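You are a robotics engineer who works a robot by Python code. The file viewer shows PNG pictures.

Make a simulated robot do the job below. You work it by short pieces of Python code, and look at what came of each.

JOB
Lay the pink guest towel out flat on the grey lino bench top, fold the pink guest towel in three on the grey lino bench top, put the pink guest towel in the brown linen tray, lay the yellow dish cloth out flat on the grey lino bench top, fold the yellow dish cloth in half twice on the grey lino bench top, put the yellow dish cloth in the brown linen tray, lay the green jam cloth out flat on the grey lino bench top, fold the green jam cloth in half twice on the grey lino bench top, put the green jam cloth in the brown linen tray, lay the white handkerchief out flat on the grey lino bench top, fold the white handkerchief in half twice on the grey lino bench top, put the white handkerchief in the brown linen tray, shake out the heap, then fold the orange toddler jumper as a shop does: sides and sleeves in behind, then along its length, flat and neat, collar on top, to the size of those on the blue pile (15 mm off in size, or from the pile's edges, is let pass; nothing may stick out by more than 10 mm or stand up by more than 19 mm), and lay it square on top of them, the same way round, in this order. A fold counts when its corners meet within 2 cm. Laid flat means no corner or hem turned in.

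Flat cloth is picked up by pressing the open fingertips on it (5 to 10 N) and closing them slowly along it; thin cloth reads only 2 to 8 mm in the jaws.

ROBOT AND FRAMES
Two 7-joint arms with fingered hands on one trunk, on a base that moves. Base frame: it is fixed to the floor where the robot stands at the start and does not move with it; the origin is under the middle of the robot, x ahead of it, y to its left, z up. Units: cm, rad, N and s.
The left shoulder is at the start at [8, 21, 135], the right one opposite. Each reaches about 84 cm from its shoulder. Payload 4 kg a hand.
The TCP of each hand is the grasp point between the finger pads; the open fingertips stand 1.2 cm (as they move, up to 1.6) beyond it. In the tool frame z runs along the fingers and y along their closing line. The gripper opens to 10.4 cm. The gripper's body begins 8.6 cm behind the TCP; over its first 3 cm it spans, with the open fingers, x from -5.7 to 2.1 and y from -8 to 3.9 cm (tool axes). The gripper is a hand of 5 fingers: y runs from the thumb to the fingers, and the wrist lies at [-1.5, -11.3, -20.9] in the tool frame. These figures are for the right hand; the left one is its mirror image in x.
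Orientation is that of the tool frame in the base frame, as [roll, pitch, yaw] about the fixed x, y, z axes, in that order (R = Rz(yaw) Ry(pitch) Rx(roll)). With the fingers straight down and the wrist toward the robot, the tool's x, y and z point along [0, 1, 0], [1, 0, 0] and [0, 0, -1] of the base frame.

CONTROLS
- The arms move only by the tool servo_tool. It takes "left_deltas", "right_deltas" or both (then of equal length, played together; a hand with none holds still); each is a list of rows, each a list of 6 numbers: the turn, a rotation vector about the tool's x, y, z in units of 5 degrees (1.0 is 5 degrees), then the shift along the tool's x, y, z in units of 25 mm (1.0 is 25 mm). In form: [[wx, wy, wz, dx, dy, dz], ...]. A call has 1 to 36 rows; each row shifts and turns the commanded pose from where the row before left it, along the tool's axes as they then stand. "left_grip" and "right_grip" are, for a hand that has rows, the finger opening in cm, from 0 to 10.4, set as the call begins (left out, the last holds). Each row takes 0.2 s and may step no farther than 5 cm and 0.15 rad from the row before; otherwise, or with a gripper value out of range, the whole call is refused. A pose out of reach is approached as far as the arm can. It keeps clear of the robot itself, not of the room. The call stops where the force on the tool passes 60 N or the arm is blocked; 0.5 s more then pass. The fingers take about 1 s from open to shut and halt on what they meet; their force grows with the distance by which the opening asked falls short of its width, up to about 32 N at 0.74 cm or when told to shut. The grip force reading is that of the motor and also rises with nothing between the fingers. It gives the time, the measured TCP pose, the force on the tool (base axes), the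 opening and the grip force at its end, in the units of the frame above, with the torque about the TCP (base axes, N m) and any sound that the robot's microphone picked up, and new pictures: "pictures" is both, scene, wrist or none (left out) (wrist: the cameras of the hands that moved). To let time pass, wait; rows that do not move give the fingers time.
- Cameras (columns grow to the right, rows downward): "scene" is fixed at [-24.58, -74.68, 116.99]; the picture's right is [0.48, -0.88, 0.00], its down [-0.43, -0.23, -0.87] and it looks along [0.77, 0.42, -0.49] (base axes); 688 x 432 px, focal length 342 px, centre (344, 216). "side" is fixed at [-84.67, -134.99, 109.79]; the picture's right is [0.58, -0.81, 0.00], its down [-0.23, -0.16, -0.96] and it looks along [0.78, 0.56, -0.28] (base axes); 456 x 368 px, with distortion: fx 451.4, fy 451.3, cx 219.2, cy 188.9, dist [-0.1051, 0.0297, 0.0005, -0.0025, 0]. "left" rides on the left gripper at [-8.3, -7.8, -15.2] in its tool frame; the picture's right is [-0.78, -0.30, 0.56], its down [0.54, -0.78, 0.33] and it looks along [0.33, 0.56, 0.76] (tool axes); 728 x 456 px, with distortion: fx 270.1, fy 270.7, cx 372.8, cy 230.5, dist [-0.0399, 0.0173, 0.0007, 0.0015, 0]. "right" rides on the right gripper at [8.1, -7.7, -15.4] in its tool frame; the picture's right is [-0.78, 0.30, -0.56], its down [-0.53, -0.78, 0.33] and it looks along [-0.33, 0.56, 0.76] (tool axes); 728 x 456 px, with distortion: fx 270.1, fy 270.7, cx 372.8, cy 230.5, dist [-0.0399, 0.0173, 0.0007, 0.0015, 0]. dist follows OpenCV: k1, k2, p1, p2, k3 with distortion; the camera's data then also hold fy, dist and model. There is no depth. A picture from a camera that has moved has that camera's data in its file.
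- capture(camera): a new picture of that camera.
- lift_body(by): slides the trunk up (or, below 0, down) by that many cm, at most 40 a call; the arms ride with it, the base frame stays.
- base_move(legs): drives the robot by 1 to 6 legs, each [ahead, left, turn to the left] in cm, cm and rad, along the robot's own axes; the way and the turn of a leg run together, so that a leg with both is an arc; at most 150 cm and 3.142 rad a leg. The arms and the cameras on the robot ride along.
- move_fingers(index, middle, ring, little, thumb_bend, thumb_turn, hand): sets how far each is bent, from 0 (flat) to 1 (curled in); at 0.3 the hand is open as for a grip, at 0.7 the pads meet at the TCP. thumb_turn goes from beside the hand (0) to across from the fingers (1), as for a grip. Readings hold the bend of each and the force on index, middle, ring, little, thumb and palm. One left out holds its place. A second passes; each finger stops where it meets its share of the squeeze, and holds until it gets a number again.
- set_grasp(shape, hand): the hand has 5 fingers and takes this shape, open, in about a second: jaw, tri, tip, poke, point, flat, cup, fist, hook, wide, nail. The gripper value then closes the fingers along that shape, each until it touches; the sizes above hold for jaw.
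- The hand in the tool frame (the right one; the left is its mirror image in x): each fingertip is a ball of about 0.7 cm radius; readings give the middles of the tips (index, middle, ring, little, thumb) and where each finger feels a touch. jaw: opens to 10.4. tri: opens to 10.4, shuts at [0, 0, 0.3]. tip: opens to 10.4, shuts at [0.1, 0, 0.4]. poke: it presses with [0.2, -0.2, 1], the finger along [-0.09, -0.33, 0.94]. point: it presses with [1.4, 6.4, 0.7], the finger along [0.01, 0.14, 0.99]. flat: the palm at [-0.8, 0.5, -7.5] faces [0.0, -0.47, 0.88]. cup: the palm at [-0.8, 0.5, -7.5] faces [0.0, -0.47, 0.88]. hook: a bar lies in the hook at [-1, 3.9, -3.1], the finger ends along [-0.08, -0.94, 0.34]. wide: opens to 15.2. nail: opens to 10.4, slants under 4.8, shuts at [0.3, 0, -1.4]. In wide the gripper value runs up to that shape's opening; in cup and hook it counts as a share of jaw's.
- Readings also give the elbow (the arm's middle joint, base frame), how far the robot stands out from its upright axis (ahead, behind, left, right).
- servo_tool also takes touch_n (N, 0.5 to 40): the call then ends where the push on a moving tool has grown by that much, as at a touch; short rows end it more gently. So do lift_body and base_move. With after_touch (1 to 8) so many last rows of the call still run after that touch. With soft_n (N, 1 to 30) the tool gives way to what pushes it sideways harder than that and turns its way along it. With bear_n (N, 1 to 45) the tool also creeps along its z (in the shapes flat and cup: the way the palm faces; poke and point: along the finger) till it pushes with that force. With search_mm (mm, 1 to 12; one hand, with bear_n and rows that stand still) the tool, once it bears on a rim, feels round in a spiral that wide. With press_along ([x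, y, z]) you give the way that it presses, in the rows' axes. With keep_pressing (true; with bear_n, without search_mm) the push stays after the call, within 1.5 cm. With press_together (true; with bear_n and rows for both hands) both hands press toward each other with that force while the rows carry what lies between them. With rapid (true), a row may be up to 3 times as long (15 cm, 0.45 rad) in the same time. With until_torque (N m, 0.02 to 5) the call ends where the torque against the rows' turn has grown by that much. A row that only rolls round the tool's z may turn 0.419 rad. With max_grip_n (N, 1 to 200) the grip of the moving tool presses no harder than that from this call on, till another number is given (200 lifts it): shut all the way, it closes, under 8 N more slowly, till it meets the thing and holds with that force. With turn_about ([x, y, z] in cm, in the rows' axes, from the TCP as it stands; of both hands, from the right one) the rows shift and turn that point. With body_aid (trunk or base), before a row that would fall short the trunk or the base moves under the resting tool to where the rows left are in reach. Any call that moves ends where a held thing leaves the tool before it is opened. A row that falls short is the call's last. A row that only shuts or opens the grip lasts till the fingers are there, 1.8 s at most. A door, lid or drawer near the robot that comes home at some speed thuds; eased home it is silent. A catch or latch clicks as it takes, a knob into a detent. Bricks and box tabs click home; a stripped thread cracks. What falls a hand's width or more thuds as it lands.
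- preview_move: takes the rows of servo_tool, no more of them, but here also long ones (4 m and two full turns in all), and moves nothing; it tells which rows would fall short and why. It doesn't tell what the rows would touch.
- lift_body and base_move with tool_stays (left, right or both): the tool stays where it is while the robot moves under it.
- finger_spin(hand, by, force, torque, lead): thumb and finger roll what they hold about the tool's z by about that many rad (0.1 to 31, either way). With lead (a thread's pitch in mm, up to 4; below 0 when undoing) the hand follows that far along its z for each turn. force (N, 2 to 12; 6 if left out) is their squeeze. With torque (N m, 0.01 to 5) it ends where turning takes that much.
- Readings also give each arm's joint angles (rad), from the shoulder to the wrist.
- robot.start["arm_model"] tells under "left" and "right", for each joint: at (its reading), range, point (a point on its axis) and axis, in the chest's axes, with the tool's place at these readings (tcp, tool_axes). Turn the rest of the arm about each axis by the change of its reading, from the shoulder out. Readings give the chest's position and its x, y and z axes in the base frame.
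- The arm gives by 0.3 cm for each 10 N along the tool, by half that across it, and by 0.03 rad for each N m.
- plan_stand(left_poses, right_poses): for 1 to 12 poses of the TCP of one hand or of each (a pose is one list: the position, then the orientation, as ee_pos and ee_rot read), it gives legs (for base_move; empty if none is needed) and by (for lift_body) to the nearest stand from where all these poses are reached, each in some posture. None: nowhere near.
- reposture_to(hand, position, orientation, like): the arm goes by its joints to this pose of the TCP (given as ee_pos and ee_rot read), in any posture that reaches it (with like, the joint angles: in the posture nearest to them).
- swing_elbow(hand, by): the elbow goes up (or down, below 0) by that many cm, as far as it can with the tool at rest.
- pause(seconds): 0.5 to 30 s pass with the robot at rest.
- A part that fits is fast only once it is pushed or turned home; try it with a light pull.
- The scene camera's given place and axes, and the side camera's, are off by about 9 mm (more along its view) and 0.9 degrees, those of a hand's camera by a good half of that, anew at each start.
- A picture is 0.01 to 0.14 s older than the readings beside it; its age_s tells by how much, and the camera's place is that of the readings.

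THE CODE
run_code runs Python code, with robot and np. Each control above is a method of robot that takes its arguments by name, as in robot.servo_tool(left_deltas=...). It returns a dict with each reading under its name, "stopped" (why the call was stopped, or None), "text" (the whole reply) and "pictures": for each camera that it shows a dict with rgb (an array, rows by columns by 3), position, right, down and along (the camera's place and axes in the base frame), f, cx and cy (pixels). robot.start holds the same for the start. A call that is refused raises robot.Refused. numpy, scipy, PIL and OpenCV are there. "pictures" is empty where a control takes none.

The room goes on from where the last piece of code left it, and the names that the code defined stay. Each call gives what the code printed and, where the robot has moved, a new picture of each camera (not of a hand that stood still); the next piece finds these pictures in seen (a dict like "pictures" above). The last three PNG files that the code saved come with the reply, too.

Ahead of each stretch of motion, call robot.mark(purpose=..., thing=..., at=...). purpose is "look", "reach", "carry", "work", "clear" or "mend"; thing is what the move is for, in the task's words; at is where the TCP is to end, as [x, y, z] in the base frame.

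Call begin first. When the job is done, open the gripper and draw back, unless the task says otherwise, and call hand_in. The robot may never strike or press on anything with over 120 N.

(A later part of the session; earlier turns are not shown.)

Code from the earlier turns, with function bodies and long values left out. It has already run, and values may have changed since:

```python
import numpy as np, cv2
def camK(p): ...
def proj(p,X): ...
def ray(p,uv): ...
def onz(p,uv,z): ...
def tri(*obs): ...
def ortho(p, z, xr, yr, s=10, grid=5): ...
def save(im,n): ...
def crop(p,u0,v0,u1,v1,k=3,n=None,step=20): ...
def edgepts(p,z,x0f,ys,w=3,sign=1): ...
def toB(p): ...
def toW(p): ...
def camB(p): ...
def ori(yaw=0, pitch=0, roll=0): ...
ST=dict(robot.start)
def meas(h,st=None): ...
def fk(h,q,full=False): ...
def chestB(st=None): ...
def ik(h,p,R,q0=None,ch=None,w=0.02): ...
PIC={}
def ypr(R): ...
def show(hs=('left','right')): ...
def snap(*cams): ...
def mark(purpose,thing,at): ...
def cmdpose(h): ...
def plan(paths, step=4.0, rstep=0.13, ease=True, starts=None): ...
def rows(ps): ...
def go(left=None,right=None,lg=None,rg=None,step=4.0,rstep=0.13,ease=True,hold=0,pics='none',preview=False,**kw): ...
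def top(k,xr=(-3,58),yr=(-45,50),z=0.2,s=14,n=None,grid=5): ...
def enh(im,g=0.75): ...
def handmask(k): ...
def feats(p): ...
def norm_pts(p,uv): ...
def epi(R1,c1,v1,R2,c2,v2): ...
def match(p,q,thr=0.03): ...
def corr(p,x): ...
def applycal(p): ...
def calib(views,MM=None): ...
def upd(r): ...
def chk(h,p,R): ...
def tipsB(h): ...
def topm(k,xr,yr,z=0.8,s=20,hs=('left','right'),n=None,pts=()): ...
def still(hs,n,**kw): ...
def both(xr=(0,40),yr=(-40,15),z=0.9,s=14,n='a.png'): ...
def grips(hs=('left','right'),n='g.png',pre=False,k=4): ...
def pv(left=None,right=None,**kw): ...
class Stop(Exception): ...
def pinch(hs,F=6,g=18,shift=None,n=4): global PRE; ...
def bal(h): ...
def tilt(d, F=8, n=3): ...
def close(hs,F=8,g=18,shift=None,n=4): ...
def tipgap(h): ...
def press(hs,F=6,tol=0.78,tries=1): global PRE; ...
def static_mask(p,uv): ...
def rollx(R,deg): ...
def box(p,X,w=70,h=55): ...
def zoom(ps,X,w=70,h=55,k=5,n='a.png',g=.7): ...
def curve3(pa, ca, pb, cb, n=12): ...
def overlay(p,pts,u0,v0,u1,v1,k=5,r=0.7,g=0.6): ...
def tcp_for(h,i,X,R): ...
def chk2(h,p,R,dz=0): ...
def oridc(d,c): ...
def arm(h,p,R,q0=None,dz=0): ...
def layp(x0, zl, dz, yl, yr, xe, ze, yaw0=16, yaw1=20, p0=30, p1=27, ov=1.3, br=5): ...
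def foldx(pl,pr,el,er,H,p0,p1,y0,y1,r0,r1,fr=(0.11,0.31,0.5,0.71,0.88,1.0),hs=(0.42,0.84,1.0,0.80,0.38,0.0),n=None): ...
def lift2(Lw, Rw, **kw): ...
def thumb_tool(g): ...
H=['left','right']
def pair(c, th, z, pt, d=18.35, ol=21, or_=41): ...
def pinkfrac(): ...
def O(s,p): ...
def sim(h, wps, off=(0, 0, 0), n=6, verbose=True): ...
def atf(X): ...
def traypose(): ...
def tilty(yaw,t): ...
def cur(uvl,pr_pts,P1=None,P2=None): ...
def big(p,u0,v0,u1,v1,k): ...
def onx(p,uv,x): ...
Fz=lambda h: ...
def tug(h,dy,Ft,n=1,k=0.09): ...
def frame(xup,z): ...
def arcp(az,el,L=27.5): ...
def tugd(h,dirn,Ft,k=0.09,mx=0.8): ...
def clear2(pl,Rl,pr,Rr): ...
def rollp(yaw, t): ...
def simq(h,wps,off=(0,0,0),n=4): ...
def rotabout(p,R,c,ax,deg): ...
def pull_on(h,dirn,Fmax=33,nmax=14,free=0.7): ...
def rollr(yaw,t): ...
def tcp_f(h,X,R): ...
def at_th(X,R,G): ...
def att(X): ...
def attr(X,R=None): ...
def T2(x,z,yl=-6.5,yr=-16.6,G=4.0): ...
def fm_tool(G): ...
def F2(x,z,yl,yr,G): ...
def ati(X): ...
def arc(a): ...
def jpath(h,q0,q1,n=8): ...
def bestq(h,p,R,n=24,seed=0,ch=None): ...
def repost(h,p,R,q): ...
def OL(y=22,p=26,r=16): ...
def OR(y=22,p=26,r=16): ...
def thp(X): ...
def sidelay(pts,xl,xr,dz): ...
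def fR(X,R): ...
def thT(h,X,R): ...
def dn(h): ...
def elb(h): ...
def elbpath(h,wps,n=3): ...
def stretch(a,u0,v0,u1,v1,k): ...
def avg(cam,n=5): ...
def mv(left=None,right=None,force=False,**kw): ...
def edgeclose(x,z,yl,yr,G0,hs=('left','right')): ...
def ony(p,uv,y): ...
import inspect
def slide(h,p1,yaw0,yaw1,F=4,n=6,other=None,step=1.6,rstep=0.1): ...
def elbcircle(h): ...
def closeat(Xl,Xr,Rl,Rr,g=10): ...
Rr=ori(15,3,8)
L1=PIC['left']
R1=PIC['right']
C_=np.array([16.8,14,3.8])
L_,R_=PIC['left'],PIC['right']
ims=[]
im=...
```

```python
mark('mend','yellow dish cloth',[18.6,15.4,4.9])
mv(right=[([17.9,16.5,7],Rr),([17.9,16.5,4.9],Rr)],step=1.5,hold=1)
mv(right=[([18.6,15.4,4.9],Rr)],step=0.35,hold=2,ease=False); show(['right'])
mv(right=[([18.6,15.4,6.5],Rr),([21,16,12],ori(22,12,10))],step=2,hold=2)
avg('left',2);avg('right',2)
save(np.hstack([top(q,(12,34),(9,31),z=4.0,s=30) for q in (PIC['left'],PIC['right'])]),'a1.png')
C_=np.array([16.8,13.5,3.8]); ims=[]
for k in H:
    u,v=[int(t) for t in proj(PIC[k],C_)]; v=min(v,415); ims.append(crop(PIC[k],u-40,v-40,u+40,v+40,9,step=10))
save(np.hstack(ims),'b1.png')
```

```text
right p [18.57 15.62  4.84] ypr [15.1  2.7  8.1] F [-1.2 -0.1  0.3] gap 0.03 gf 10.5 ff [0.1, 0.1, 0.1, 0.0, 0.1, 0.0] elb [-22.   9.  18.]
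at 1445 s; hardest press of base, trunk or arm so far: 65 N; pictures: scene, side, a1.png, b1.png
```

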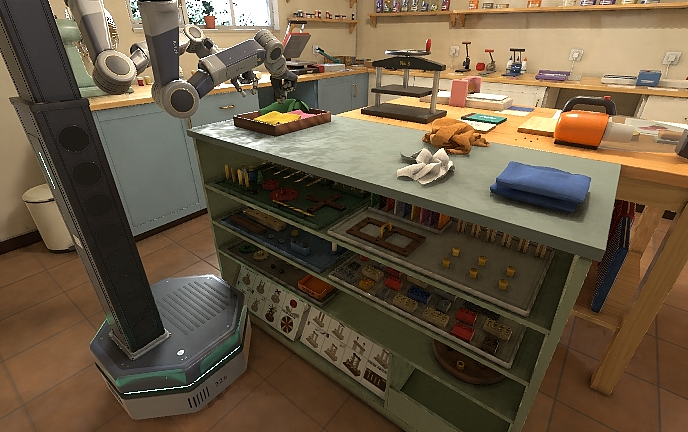

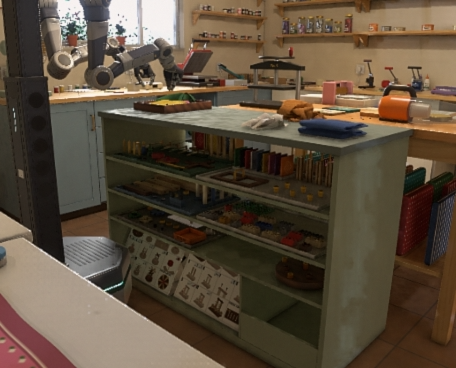

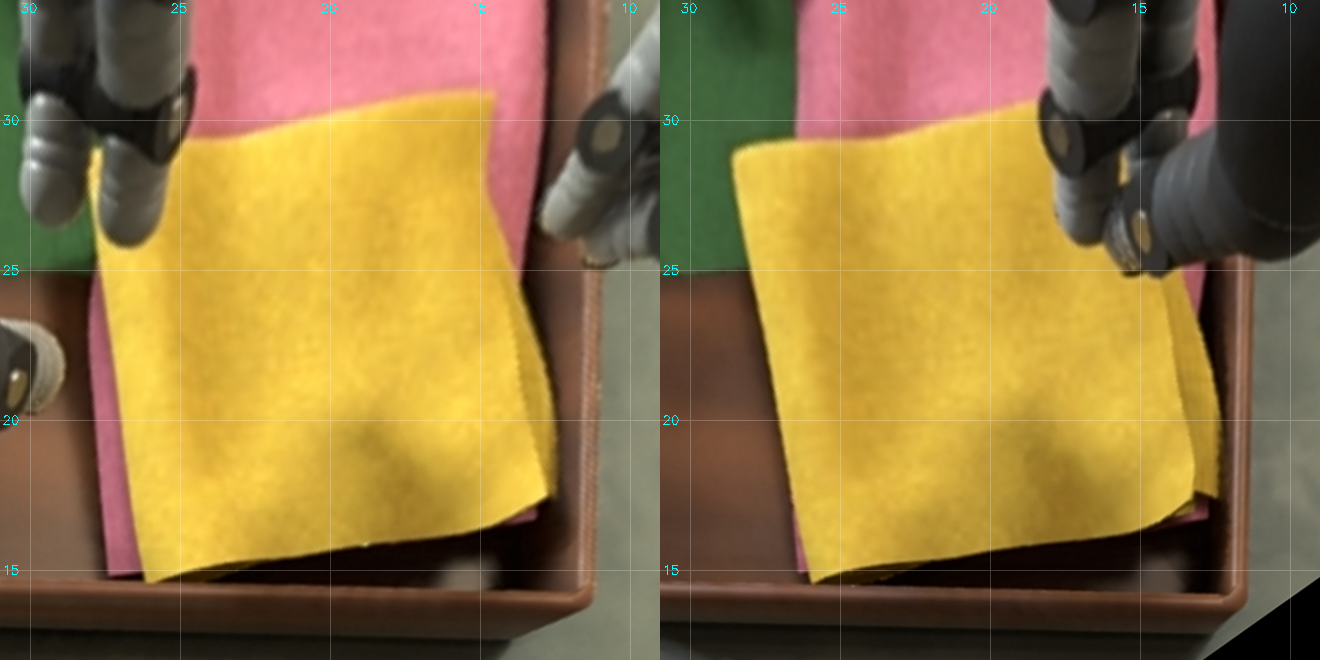

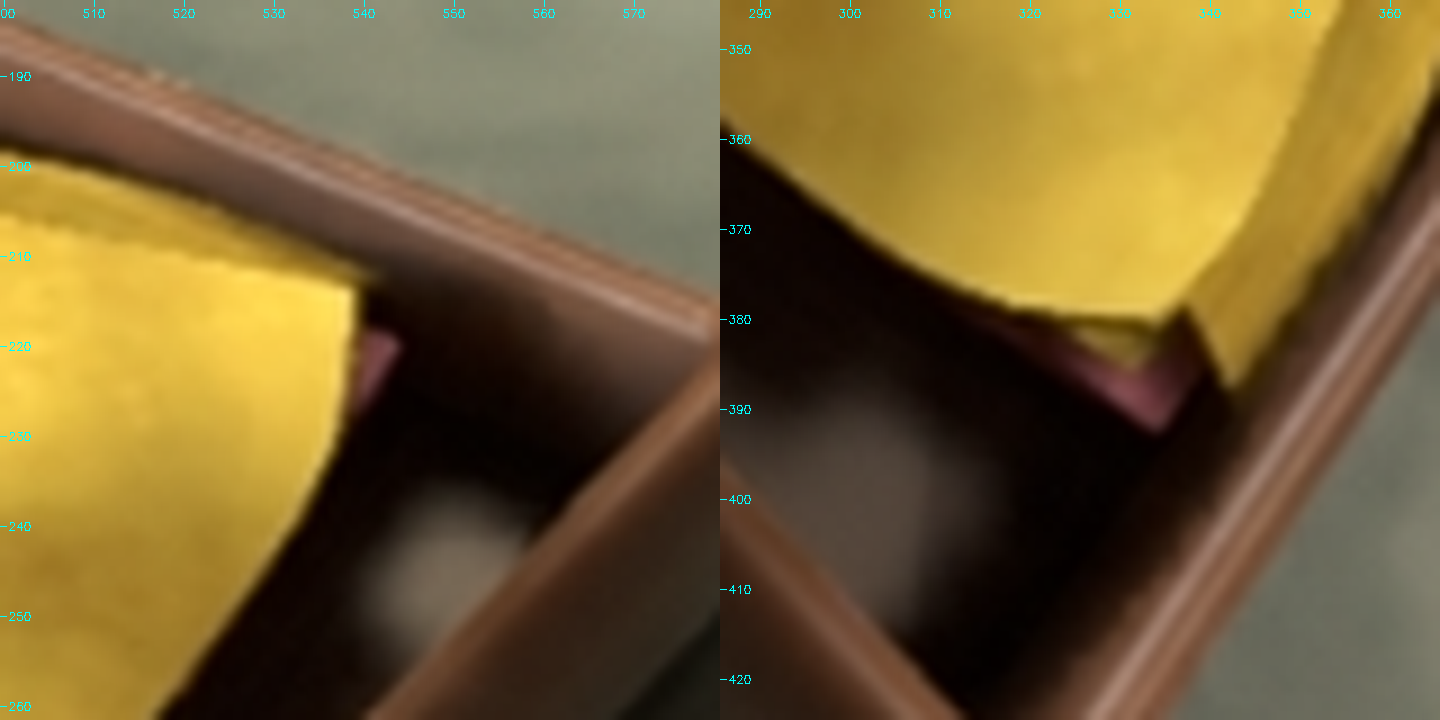

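```python
L_,R_=PIC['left'],PIC['right']
for n,a,b in (('B',(539,214),(335,380)),("B'",(542,212.5),(342.5,389)),('pink',(544,220),(334.5,392.5))): X,e=tri((L_,a),(R_,b)); print(n,X.round(2),e)
print(onz(R_,(332,385),3.1))
```

```text
B [17.04 13.43  4.99] [0.02, 0.02]
B' [17.47 12.32  3.73] [0.0, 0.0]
pink [17.14 12.52  2.94] [0.01, 0.01]
[17.35964601 13.06106593  3.1       ]
at 1445 s; hardest press of base, trunk or arm so far: 65 N; pictures: none, as the robot has not moved
```

```python
mark('reach','green jam cloth',[36,36,17])
mv(left=[([22,32,20],ori(-25,15,-8))],right=[([30,17,14],ori(35,12,5)),([37,17,13],ori(45,10))],step=3.5,force=True,rg=0.0,max_grip_n=10)
p1,R1=np.array([36,37,18.]),ori(-40,12)
bq=bestq('left',p1,R1,n=20); bq=[t for t in bq if t[1][1]>0.1]
for t in bq[:5]: print(t[0],t[1],t[2]-chestB()[0].round(0))
q=bq[0][1]; jpath('left',np.array(ST['left_joint angles']),q)
```

```text
0.87 [ 0.14  0.74 -0.34  1.19  0.65 -1.14 -0.53] [ 26.  25. -23.]
0.86 [ 0.12  0.74 -0.31  1.19  0.64 -1.15 -0.54] [ 26.  24. -23.]
0.85 [ 0.11  0.73 -0.28  1.19  0.63 -1.15 -0.55] [ 26.  24. -23.]
0.78 [-0.1   0.72  0.09  1.19  0.47 -1.23 -0.68] [ 25.  19. -24.]
0.78 [-0.12  0.72  0.12  1.19  0.45 -1.23 -0.7 ] [ 25.  19. -24.]
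0.0 [21.8 31.9 19.8] [-25.  15.  -8.]
0.12 [15.3 30.   9.9] [-32.   5. -10.]
0.25 [ 9.9 32.4  2.1] [-36.  -4. -10.]
0.38 [ 7.6 37.4 -2.9] [-38. -11.  -9.]
0.5 [ 9.1 43.1 -4.9] [-38. -14.  -5.]
0.62 [14.3 47.2 -3.6] [-37. -13.  -1.]
0.75 [21.8 47.9  0.8] [-36.  -8.   2.]
0.88 [29.8 44.5  8.1] [-37.   1.   3.]
1.0 [36.  37.1 18. ] [-40.  12.   0.]
at 1446 s; hardest press of base, trunk or arm so far: 65 N; pictures: scene, right, left, side
```

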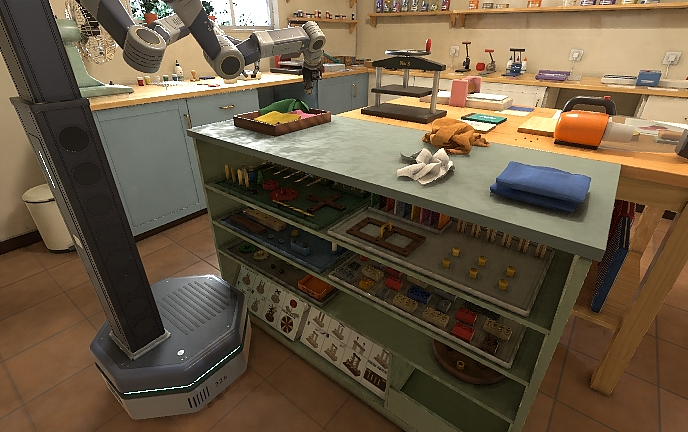

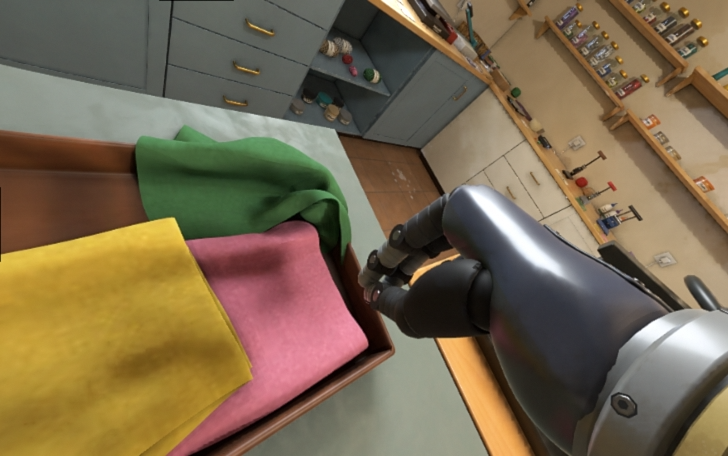

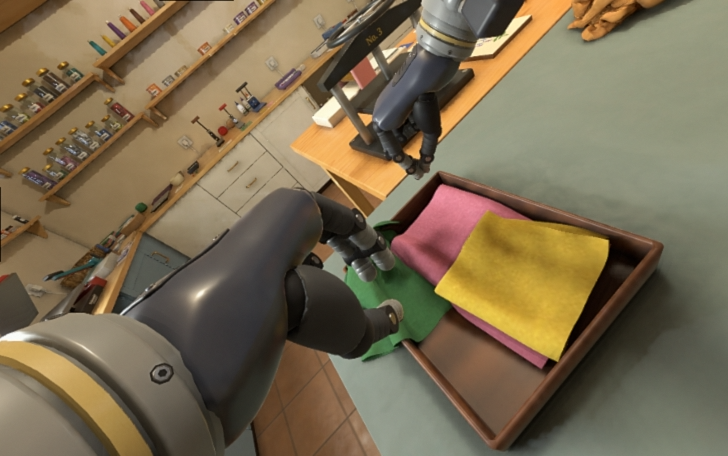

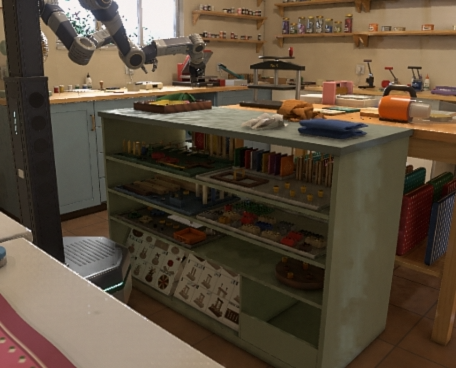

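```python
print(ST['left_joint angles'],(elb('left')-chestB()[0]).round(0))
p1,R1=np.array([33,38,19.]),ori(-40,12)
q,e,pts=ik('left',p1,R1,q0=q); print(q.round(2),e)
try:
    r=repost('left',p1,R1,q); print(r['stopped'],ST['left_joint angles']); show(H)
except robot.Refused as ex: print('refused',ex)
```

```text
[1.857, -0.859, -1.632, 1.859, -0.101, -1.321, -0.887] [ 13.  -1. -20.]
[ 0.18  0.66 -0.34  1.36  0.64 -1.22 -0.51] 5.505186680557425e-06
None [0.18, 0.653, -0.335, 1.37, 0.627, -1.23, -0.503]
left p [33.02 38.02 18.91] ypr [-40.   11.7   0.1] F [-1.2 -0.2 -0.3] gap 2.08 gf 0.0 ff [0.0, 0.0, 0.0, 0.1, 0.1, 0.0] elb [-4. 54. 23.]
right p [36.96 17.22 13.03] ypr [45.3  9.8 -0.1] F [ 0.3  0.  -1.5] gap 0.03 gf 10.0 ff [0.0, 0.1, 0.0, 0.0, 0.1, 0.0] elb [-1. 15. 26.]
at 1451 s; hardest press of base, trunk or arm so far: 65 N; pictures: scene, left, side
```

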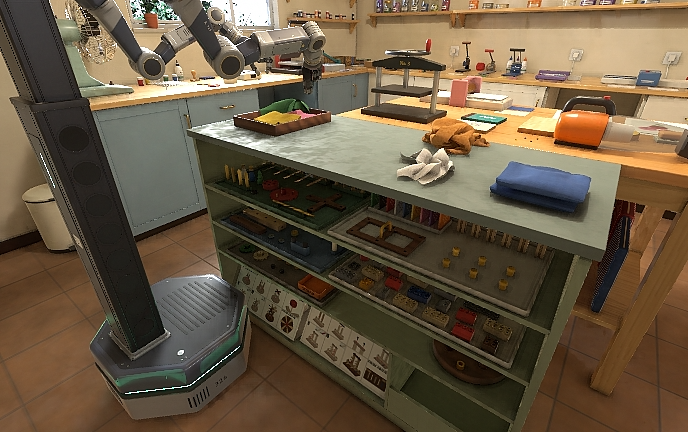

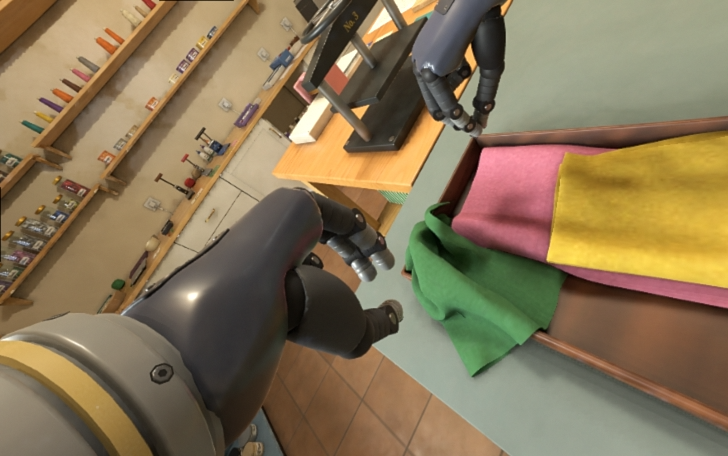

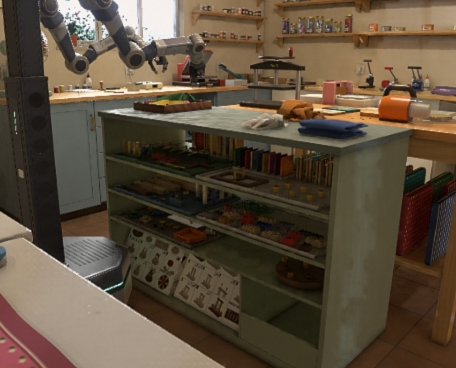

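```python
avg('left',4);avg('right',4)
def gam(p,g=0.6): return dict(p,rgb=(255*(p['rgb']/255.)**g).astype(np.uint8))
L_,R_=PIC['left'],PIC['right']
save(crop(gam(L_),390,185,580,390,6,step=10),'a1.png'); save(crop(gam(R_),125,115,385,290,6,step=10),'b1.png')
```

```text
at 1451 s; hardest press of base, trunk or arm so far: 65 N; pictures: a1.png, b1.png
```

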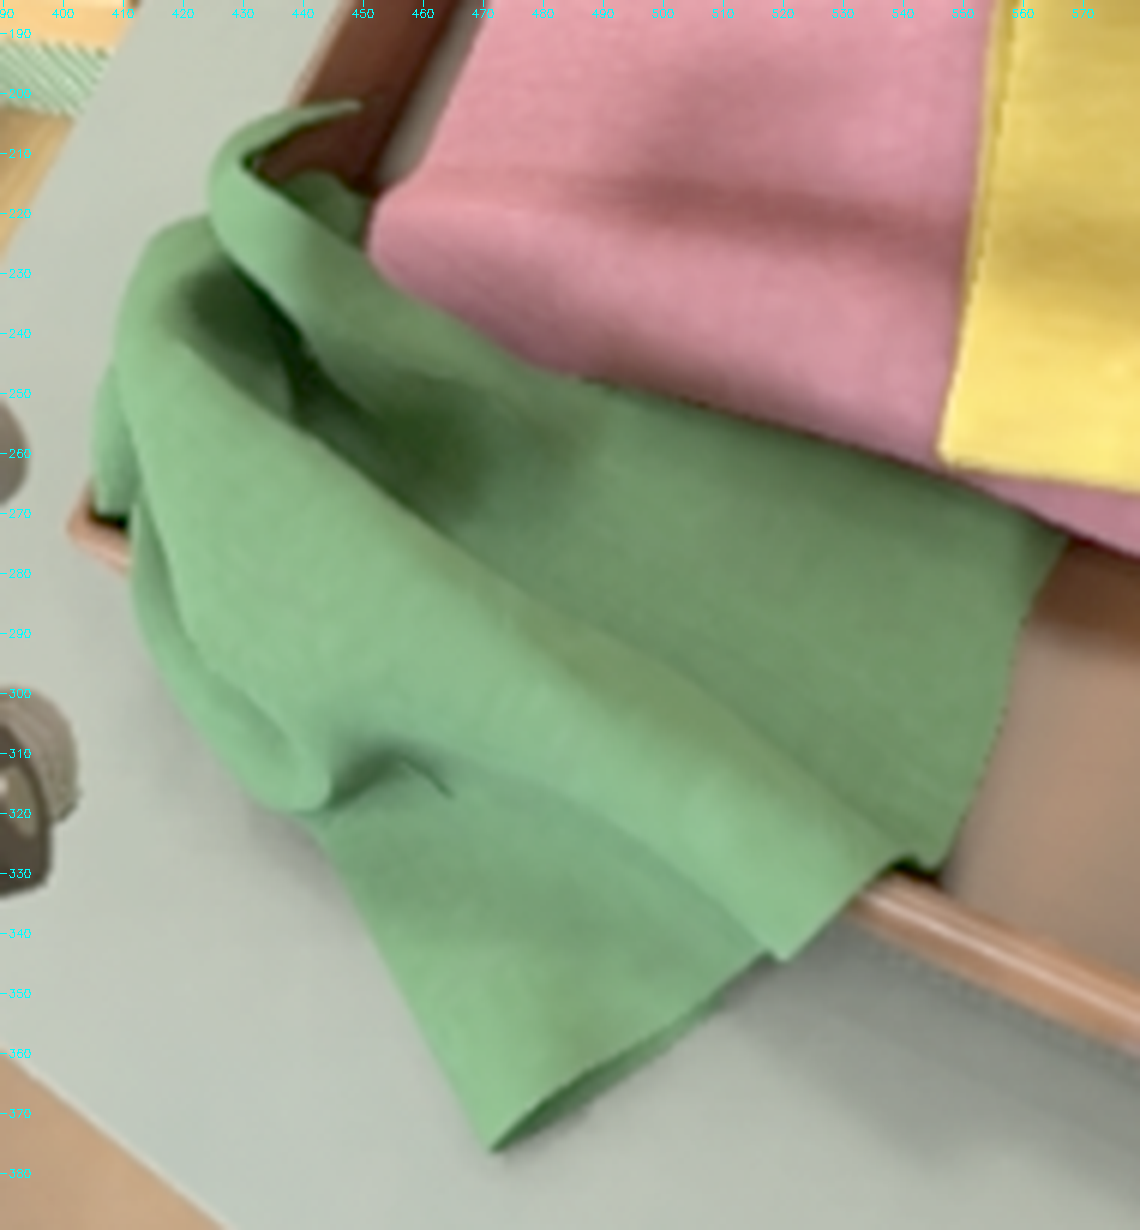

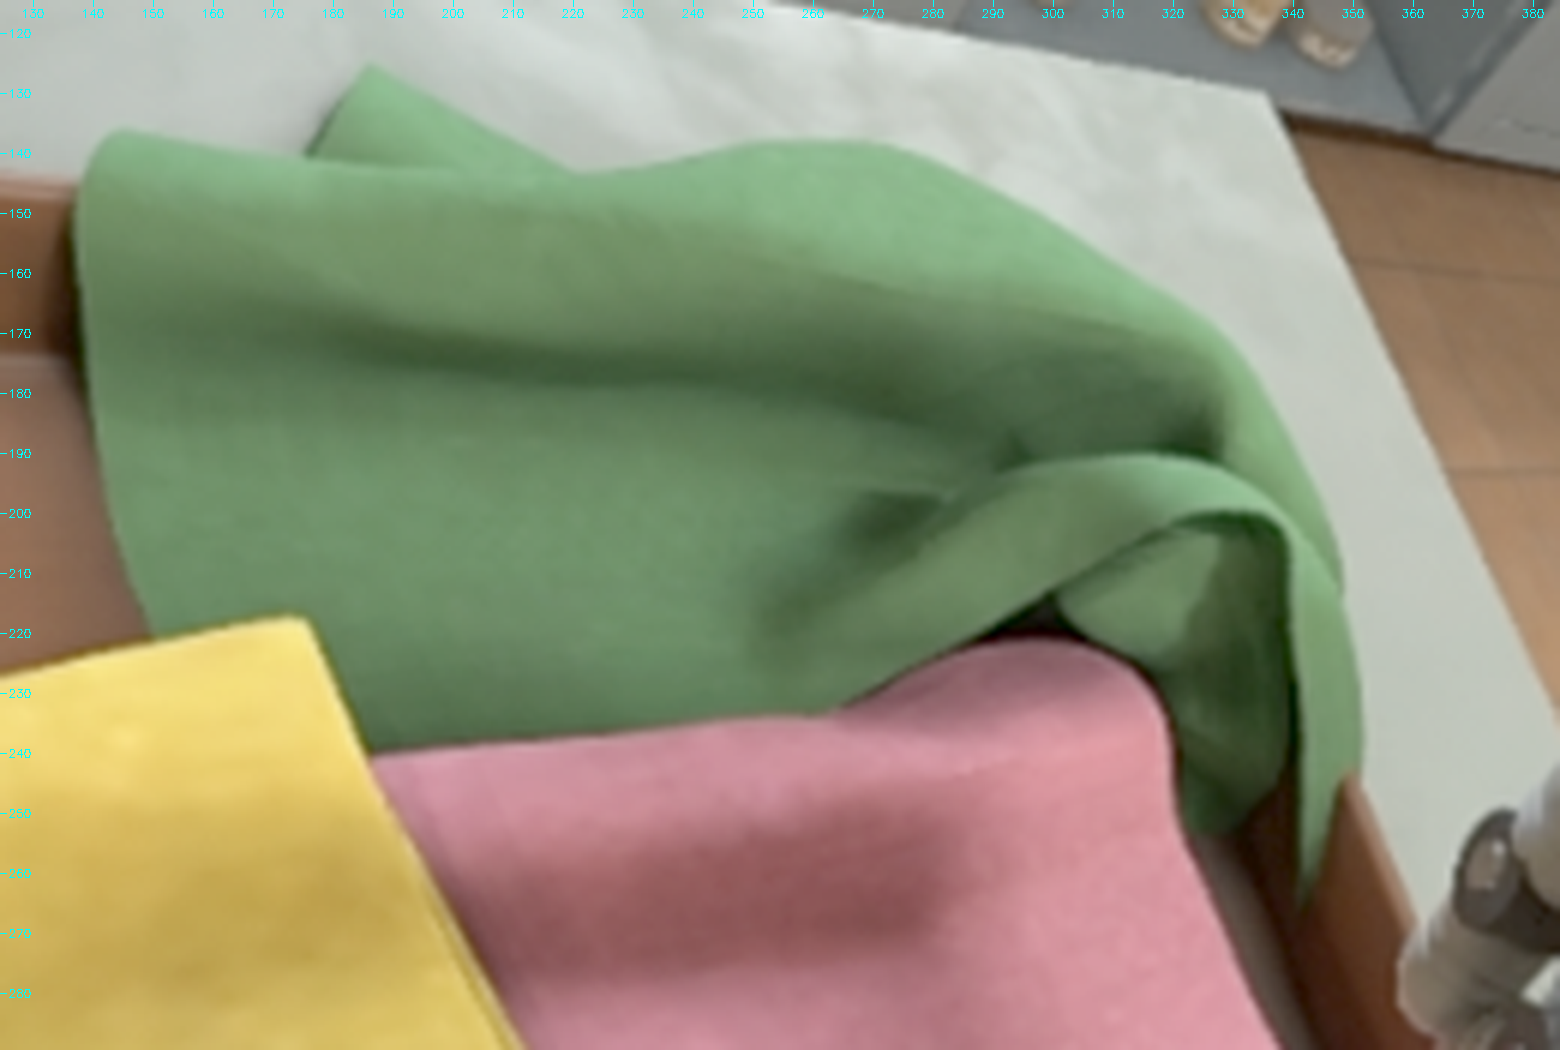

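```python
for n,a,b in (('N2',(471.5,376),(186,125.5)),('F1',(449.5,202),(341.5,266)),('archtop',(431,210),(328,200)),('rim',(520,344.5),(143,136.5)),('foot',(443,213.5),(327,254))): X,e=tri((L_,a),(R_,b)); print(n,X.round(2),e)
print(onz(L_,(402,272),5.2),onz(L_,(566,275),1.5),onz(R_,(394,352),5.2),onz(L_,(475,138),5.2))
both((22,52),(15,45),z=5,s=28,n='a1.png')
```

```text
N2 [31.67 41.55  1.05] [0.03, 0.03]
F1 [43.38 21.75  2.04] [0.21, 0.21]
archtop [40.05 26.82  8.64] [0.4, 0.4]
rim [27.46 36.54  4.25] [0.22, 0.22]
foot [43.04 23.79  1.76] [0.78, 0.78]
[43.19705382 34.62554071  5.2       ] [26.81422116 28.05332421  1.5       ] [42.45257746 11.37627404  5.2       ] [42.10910045 12.38919565  5.2       ]
at 1451 s; hardest press of base, trunk or arm so far: 65 N; pictures: a1.png
```

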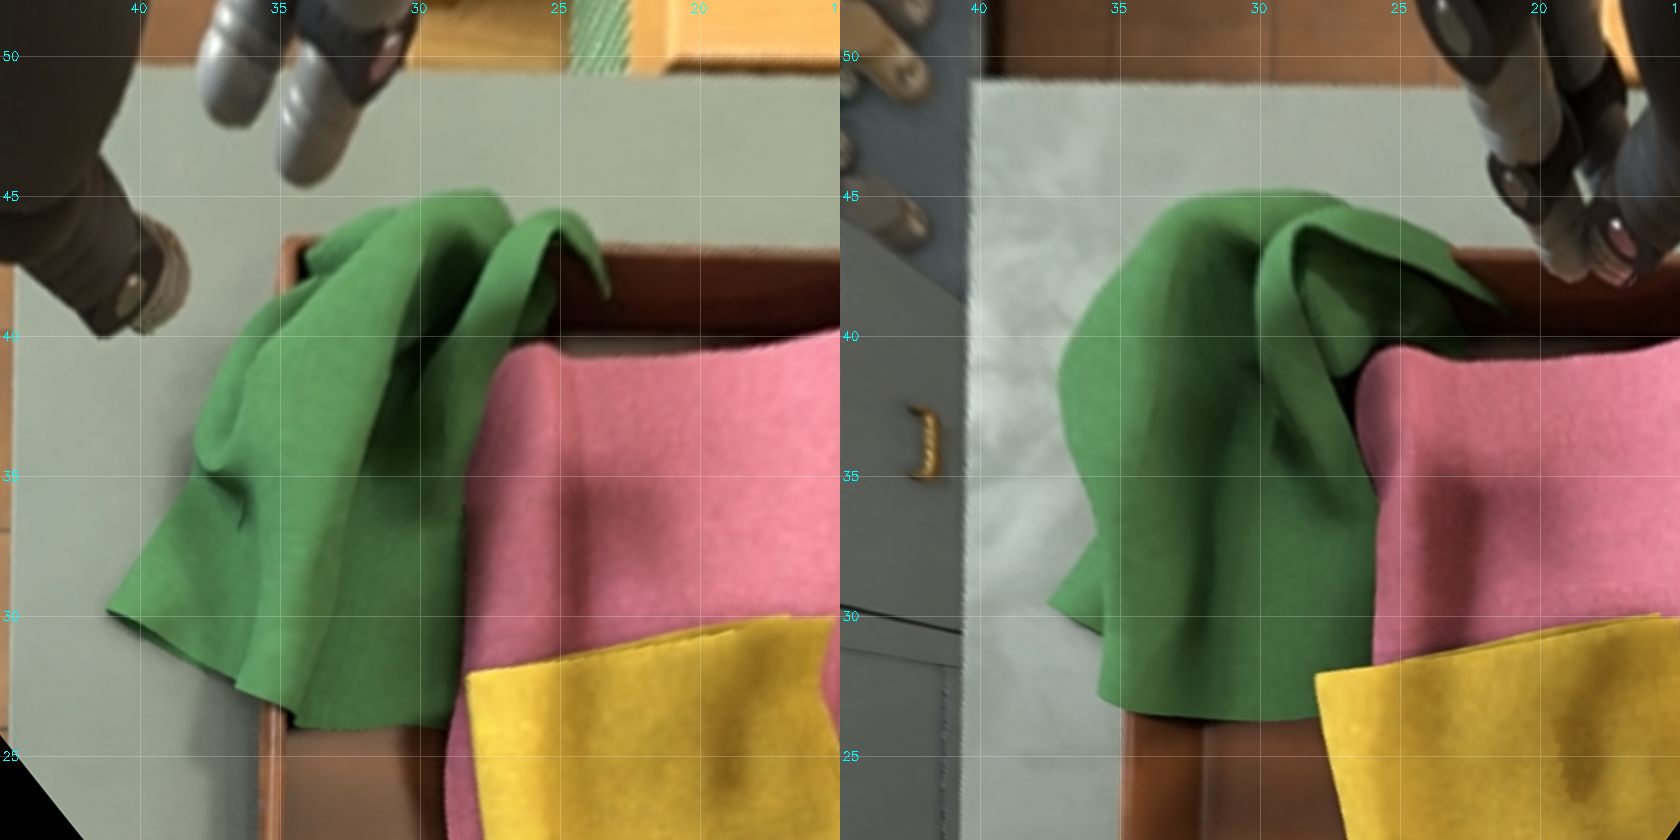

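```python
cl=[(481,247),(465,237),(452,228),(441,219),(433,214),(430,210),(434,207),(441,204),(449,202)]
cr=[(263,233),(280,224),(300,213),(314,204),(323,200),(332,200),(338,206),(340,225),(341,245),(341.5,266)]
print(curve3(R_,cr,L_,cl,14).round(1))
for uv in [(424,215),(426,208),(433,203.5),(425,220),(415,224),(410,235)]: print(uv,[onz(L_,uv,z).round(1).tolist() for z in (6,7,8)])
for uv in [(300,192),(318,189),(332,194),(343,206),(349,218),(351,235)]: print(uv,[onz(R_,uv,z).round(1).tolist() for z in (6,7,8)])
Rl=ori(-22,12,-14); Rr=ori(40,8,12)
print(clear2([41.2,26.6,7],Rl,[38,18.6,4.3],Rr),clear2([42,25.5,10],Rl,[38,18.6,4.3],Rr))
for dz in (0,-8): print(simq('left',[([41.2,26.6,7],Rl)],(0,0,dz))[:3],simq('right',[([38,18.6,4.0],Rr)],(0,0,dz))[:3])
```

```text
[[36.  27.4  1.7]
 [36.5 27.4  2.4]
 [37.2 27.4  3.4]
 [37.9 27.4  4.5]
 [38.5 27.3  5.6]
 [39.  27.3  6.8]
 [39.5 27.2  7.8]
 [40.5 26.9  8.1]
 [41.5 26.3  7.2]
 [42.5 25.8  5.6]
 [43.4 25.1  3.9]
 [44.4 24.4  2. ]
 [45.5 23.7 -0.1]
 [46.7 22.8 -2.6]]
(424, 215) [[43.5, 26.3, 6.0], [42.7, 26.8, 7.0], [41.8, 27.2, 8.0]]
(426, 208) [[43.8, 25.2, 6.0], [42.9, 25.7, 7.0], [42.0, 26.2, 8.0]]
(433, 203.5) [[43.0, 24.4, 6.0], [42.2, 24.9, 7.0], [41.3, 25.4, 8.0]]
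(425, 220) [[43.0, 27.0, 6.0], [42.1, 27.4, 7.0], [41.3, 27.9, 8.0]]
(415, 224) [[44.3, 27.9, 6.0], [43.4, 28.3, 7.0], [42.5, 28.7, 8.0]]
(410, 235) [[44.2, 29.6, 6.0], [43.3, 30.0, 7.0], [42.4, 30.3, 8.0]]
(300, 192) [[38.8, 29.4, 6.0], [38.1, 28.7, 7.0], [37.3, 28.1, 8.0]]
(318, 189) [[41.1, 29.7, 6.0], [40.3, 29.0, 7.0], [39.5, 28.4, 8.0]]
(332, 194) [[42.7, 29.0, 6.0], [41.8, 28.4, 7.0], [40.9, 27.7, 8.0]]
(343, 206) [[43.5, 27.4, 6.0], [42.5, 26.8, 7.0], [41.6, 26.3, 8.0]]
(349, 218) [[43.6, 25.8, 6.0], [42.6, 25.3, 7.0], [41.7, 24.8, 8.0]]
(351, 235) [[42.8, 23.8, 6.0], [41.9, 23.4, 7.0], [41.0, 23.0, 8.0]]
(np.float64(2.973589083463251), 0, 1) (np.float64(1.9434767084368207), 0, 1)
(0.0, np.float64(0.52), array([ 1., 48., 27.])) (0.0, np.float64(0.43), array([ 2., 12., 29.]))
(0.0, np.float64(0.73), array([ 1., 48., 20.])) (0.0, np.float64(0.57), array([ 2., 14., 21.]))
at 1451 s; hardest press of base, trunk or arm so far: 65 N; pictures: none, as the robot has not moved
```

```python
Rl=ori(-15,12,-14); Rr=ori(40,6,12)
mark('reach','green jam cloth',[41.2,27.4,7.2])
Lw=[([38.5,31,15],ori(-25,12,-8)),([41.2,27.5,11.5],Rl)]; Rw=[([37.8,18.2,9],Rr),([37.8,18.6,5.2],Rr)]
print(clear2(*Lw[-1],*Rw[-1]),clear2([41.2,27.4,7.2],Rl,[37.8,18.6,4.2],Rr),clear2([42,26.7,7.2],Rl,[37.8,18.6,4.2],Rr))
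mv(left=Lw,right=Rw,lg=5.5,step=3)
still(['right'],4,bear_n=12,press_along=dn('right')); show(['right'])
mv(left=[([41.2,27.5,7.2],Rl)],step=1.5,hold=1); show(['left']); print(tipsB('left').round(1)[[0,1,4]])
snap('left','right'); save(np.vstack([gam(PIC['left'],.7)['rgb'],gam(PIC['right'],.7)['rgb']]),'a1.png')
```

```text
(np.float64(3.85035735338076), 0, 1) (np.float64(3.5849750694103673), 0, 1) (np.float64(3.0024217098750468), 0, 1)
right p [38.   18.36  3.74] ypr [39.8  6.  11.8] F [0.  0.6 4.3] gap 0.03 gf 9.6 ff [0.1, 0.0, 0.0, 0.0, 0.0, 0.0] elb [ 3. 11. 30.]
left p [41.31 27.53  7.19] ypr [-15.   12.  -13.9] F [-0.2  0.4  0.6] gap 5.34 gf 0.1 ff [0.0, 0.0, 0.0, 0.0, 0.1, 0.0] elb [-1. 48. 26.]
[[44.4 25.7  7.7]
 [44.9 27.3  7.4]
 [38.2 28.3  6.1]]
at 1457 s; hardest press of base, trunk or arm so far: 65 N; pictures: scene, right, left, side, a1.png
```

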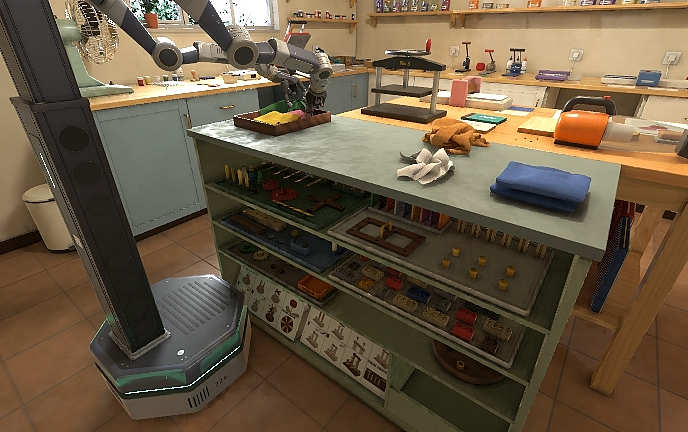

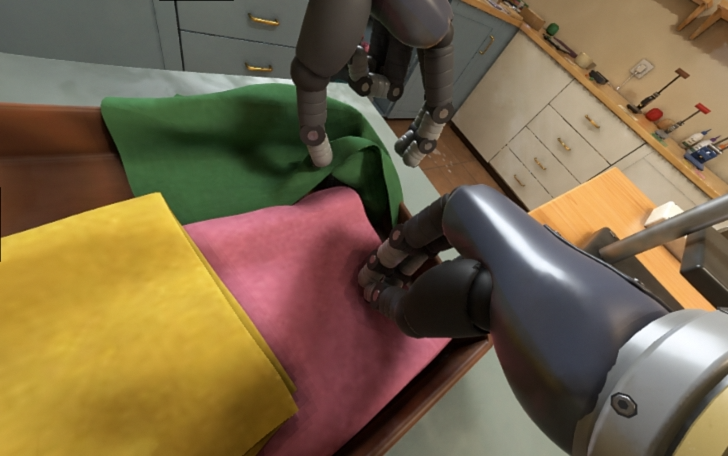

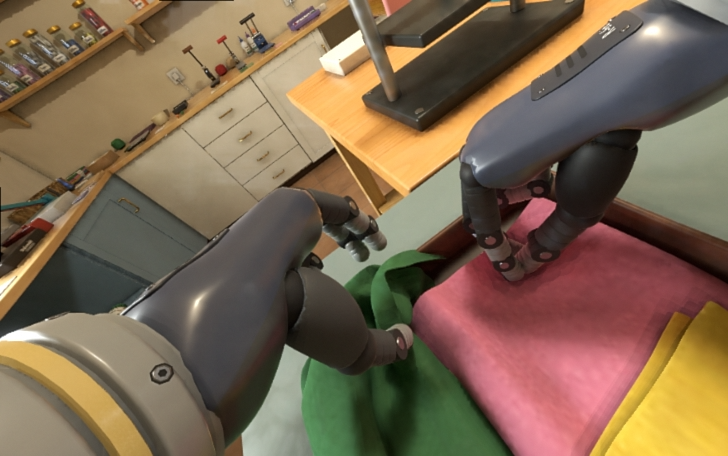

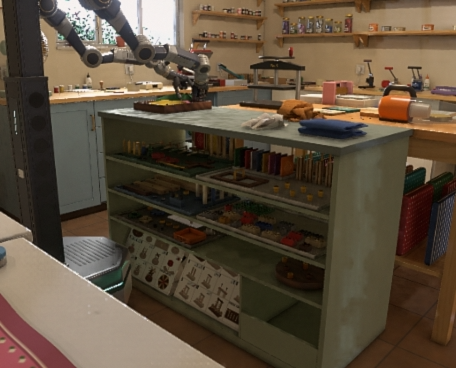

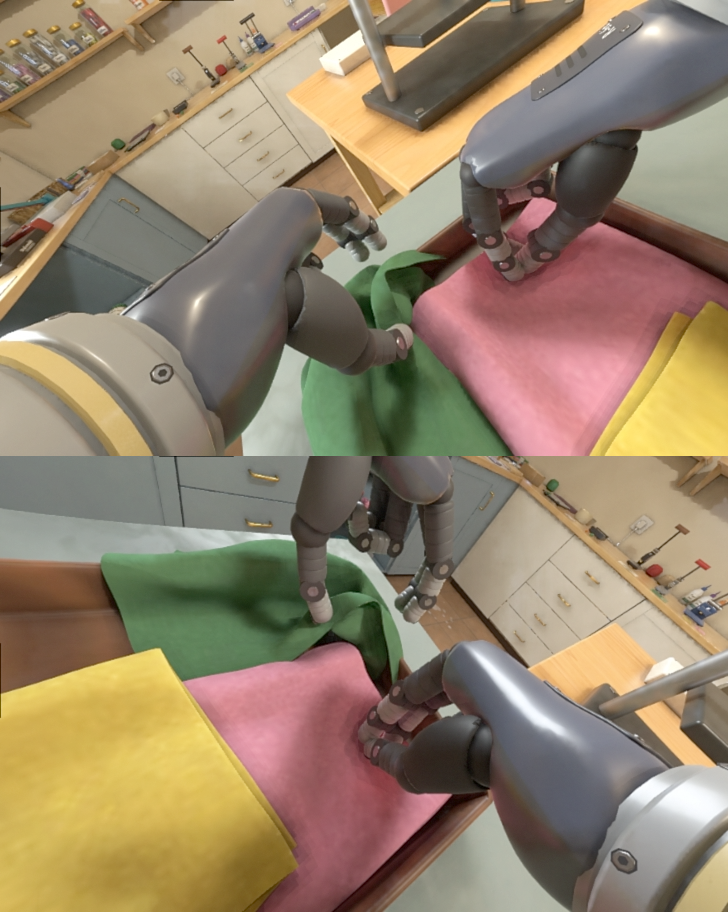

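```python
mv(left=[([41.4,27.3,7.0],Rl),([41.4,27.1,6.4],Rl)],step=0.25,lg=0,max_grip_n=10,hold=5,ease=False)
print(tipgap('left')); show(['left'])
snap('left','right'); save(np.vstack([gam(PIC['left'],.7)['rgb'],gam(PIC['right'],.7)['rgb']]),'a1.png')
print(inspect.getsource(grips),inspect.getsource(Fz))
```

```text
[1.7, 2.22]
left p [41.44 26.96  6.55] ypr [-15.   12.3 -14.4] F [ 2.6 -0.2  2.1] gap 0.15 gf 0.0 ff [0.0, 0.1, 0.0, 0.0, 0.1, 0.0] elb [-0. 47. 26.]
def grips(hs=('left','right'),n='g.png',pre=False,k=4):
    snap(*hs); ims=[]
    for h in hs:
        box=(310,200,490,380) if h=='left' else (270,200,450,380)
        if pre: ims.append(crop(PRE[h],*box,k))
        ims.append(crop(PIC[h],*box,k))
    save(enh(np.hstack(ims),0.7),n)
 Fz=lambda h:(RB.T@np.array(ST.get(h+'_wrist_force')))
at 1460 s; hardest press of base, trunk or arm so far: 65 N; pictures: scene, left, side, a1.png
```

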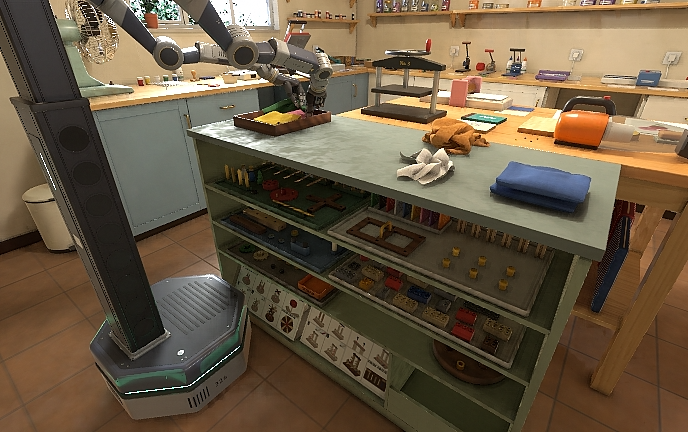

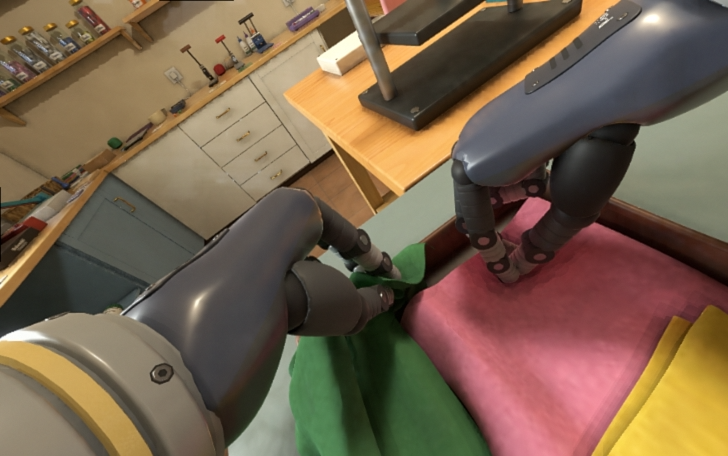

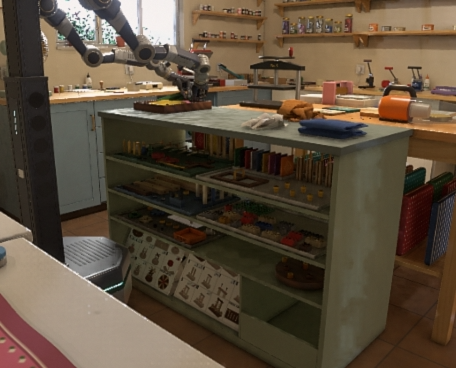

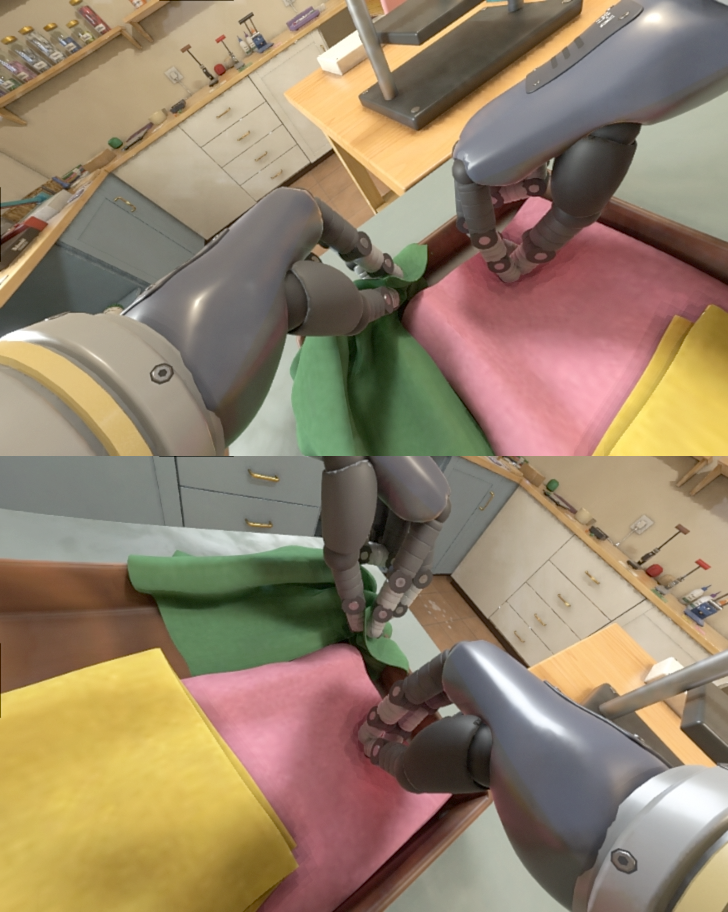

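```python
mv(left=[([41.2,27.1,6.8],Rl)],step=0.25,lg=0,max_grip_n=12,hold=5,ease=False)
print(tipgap('left')); show(['left'])
snap('left','right'); save(np.hstack([crop(gam(PIC['left'],.7),320,210,460,350,6),crop(gam(PIC['right'],.7),290,100,430,240,6)]),'a1.png')
```

```text
[0.74, 1.53]
left p [41.08 27.29  6.66] ypr [-14.6  11.8 -14.2] F [ 0.5 -0.  -0.2] gap 0.0 gf 11.4 ff [0.0, 0.0, 0.0, 0.1, 0.1, 0.0] elb [-0. 47. 26.]
at 1462 s; hardest press of base, trunk or arm so far: 65 N; pictures: scene, side, a1.png
```

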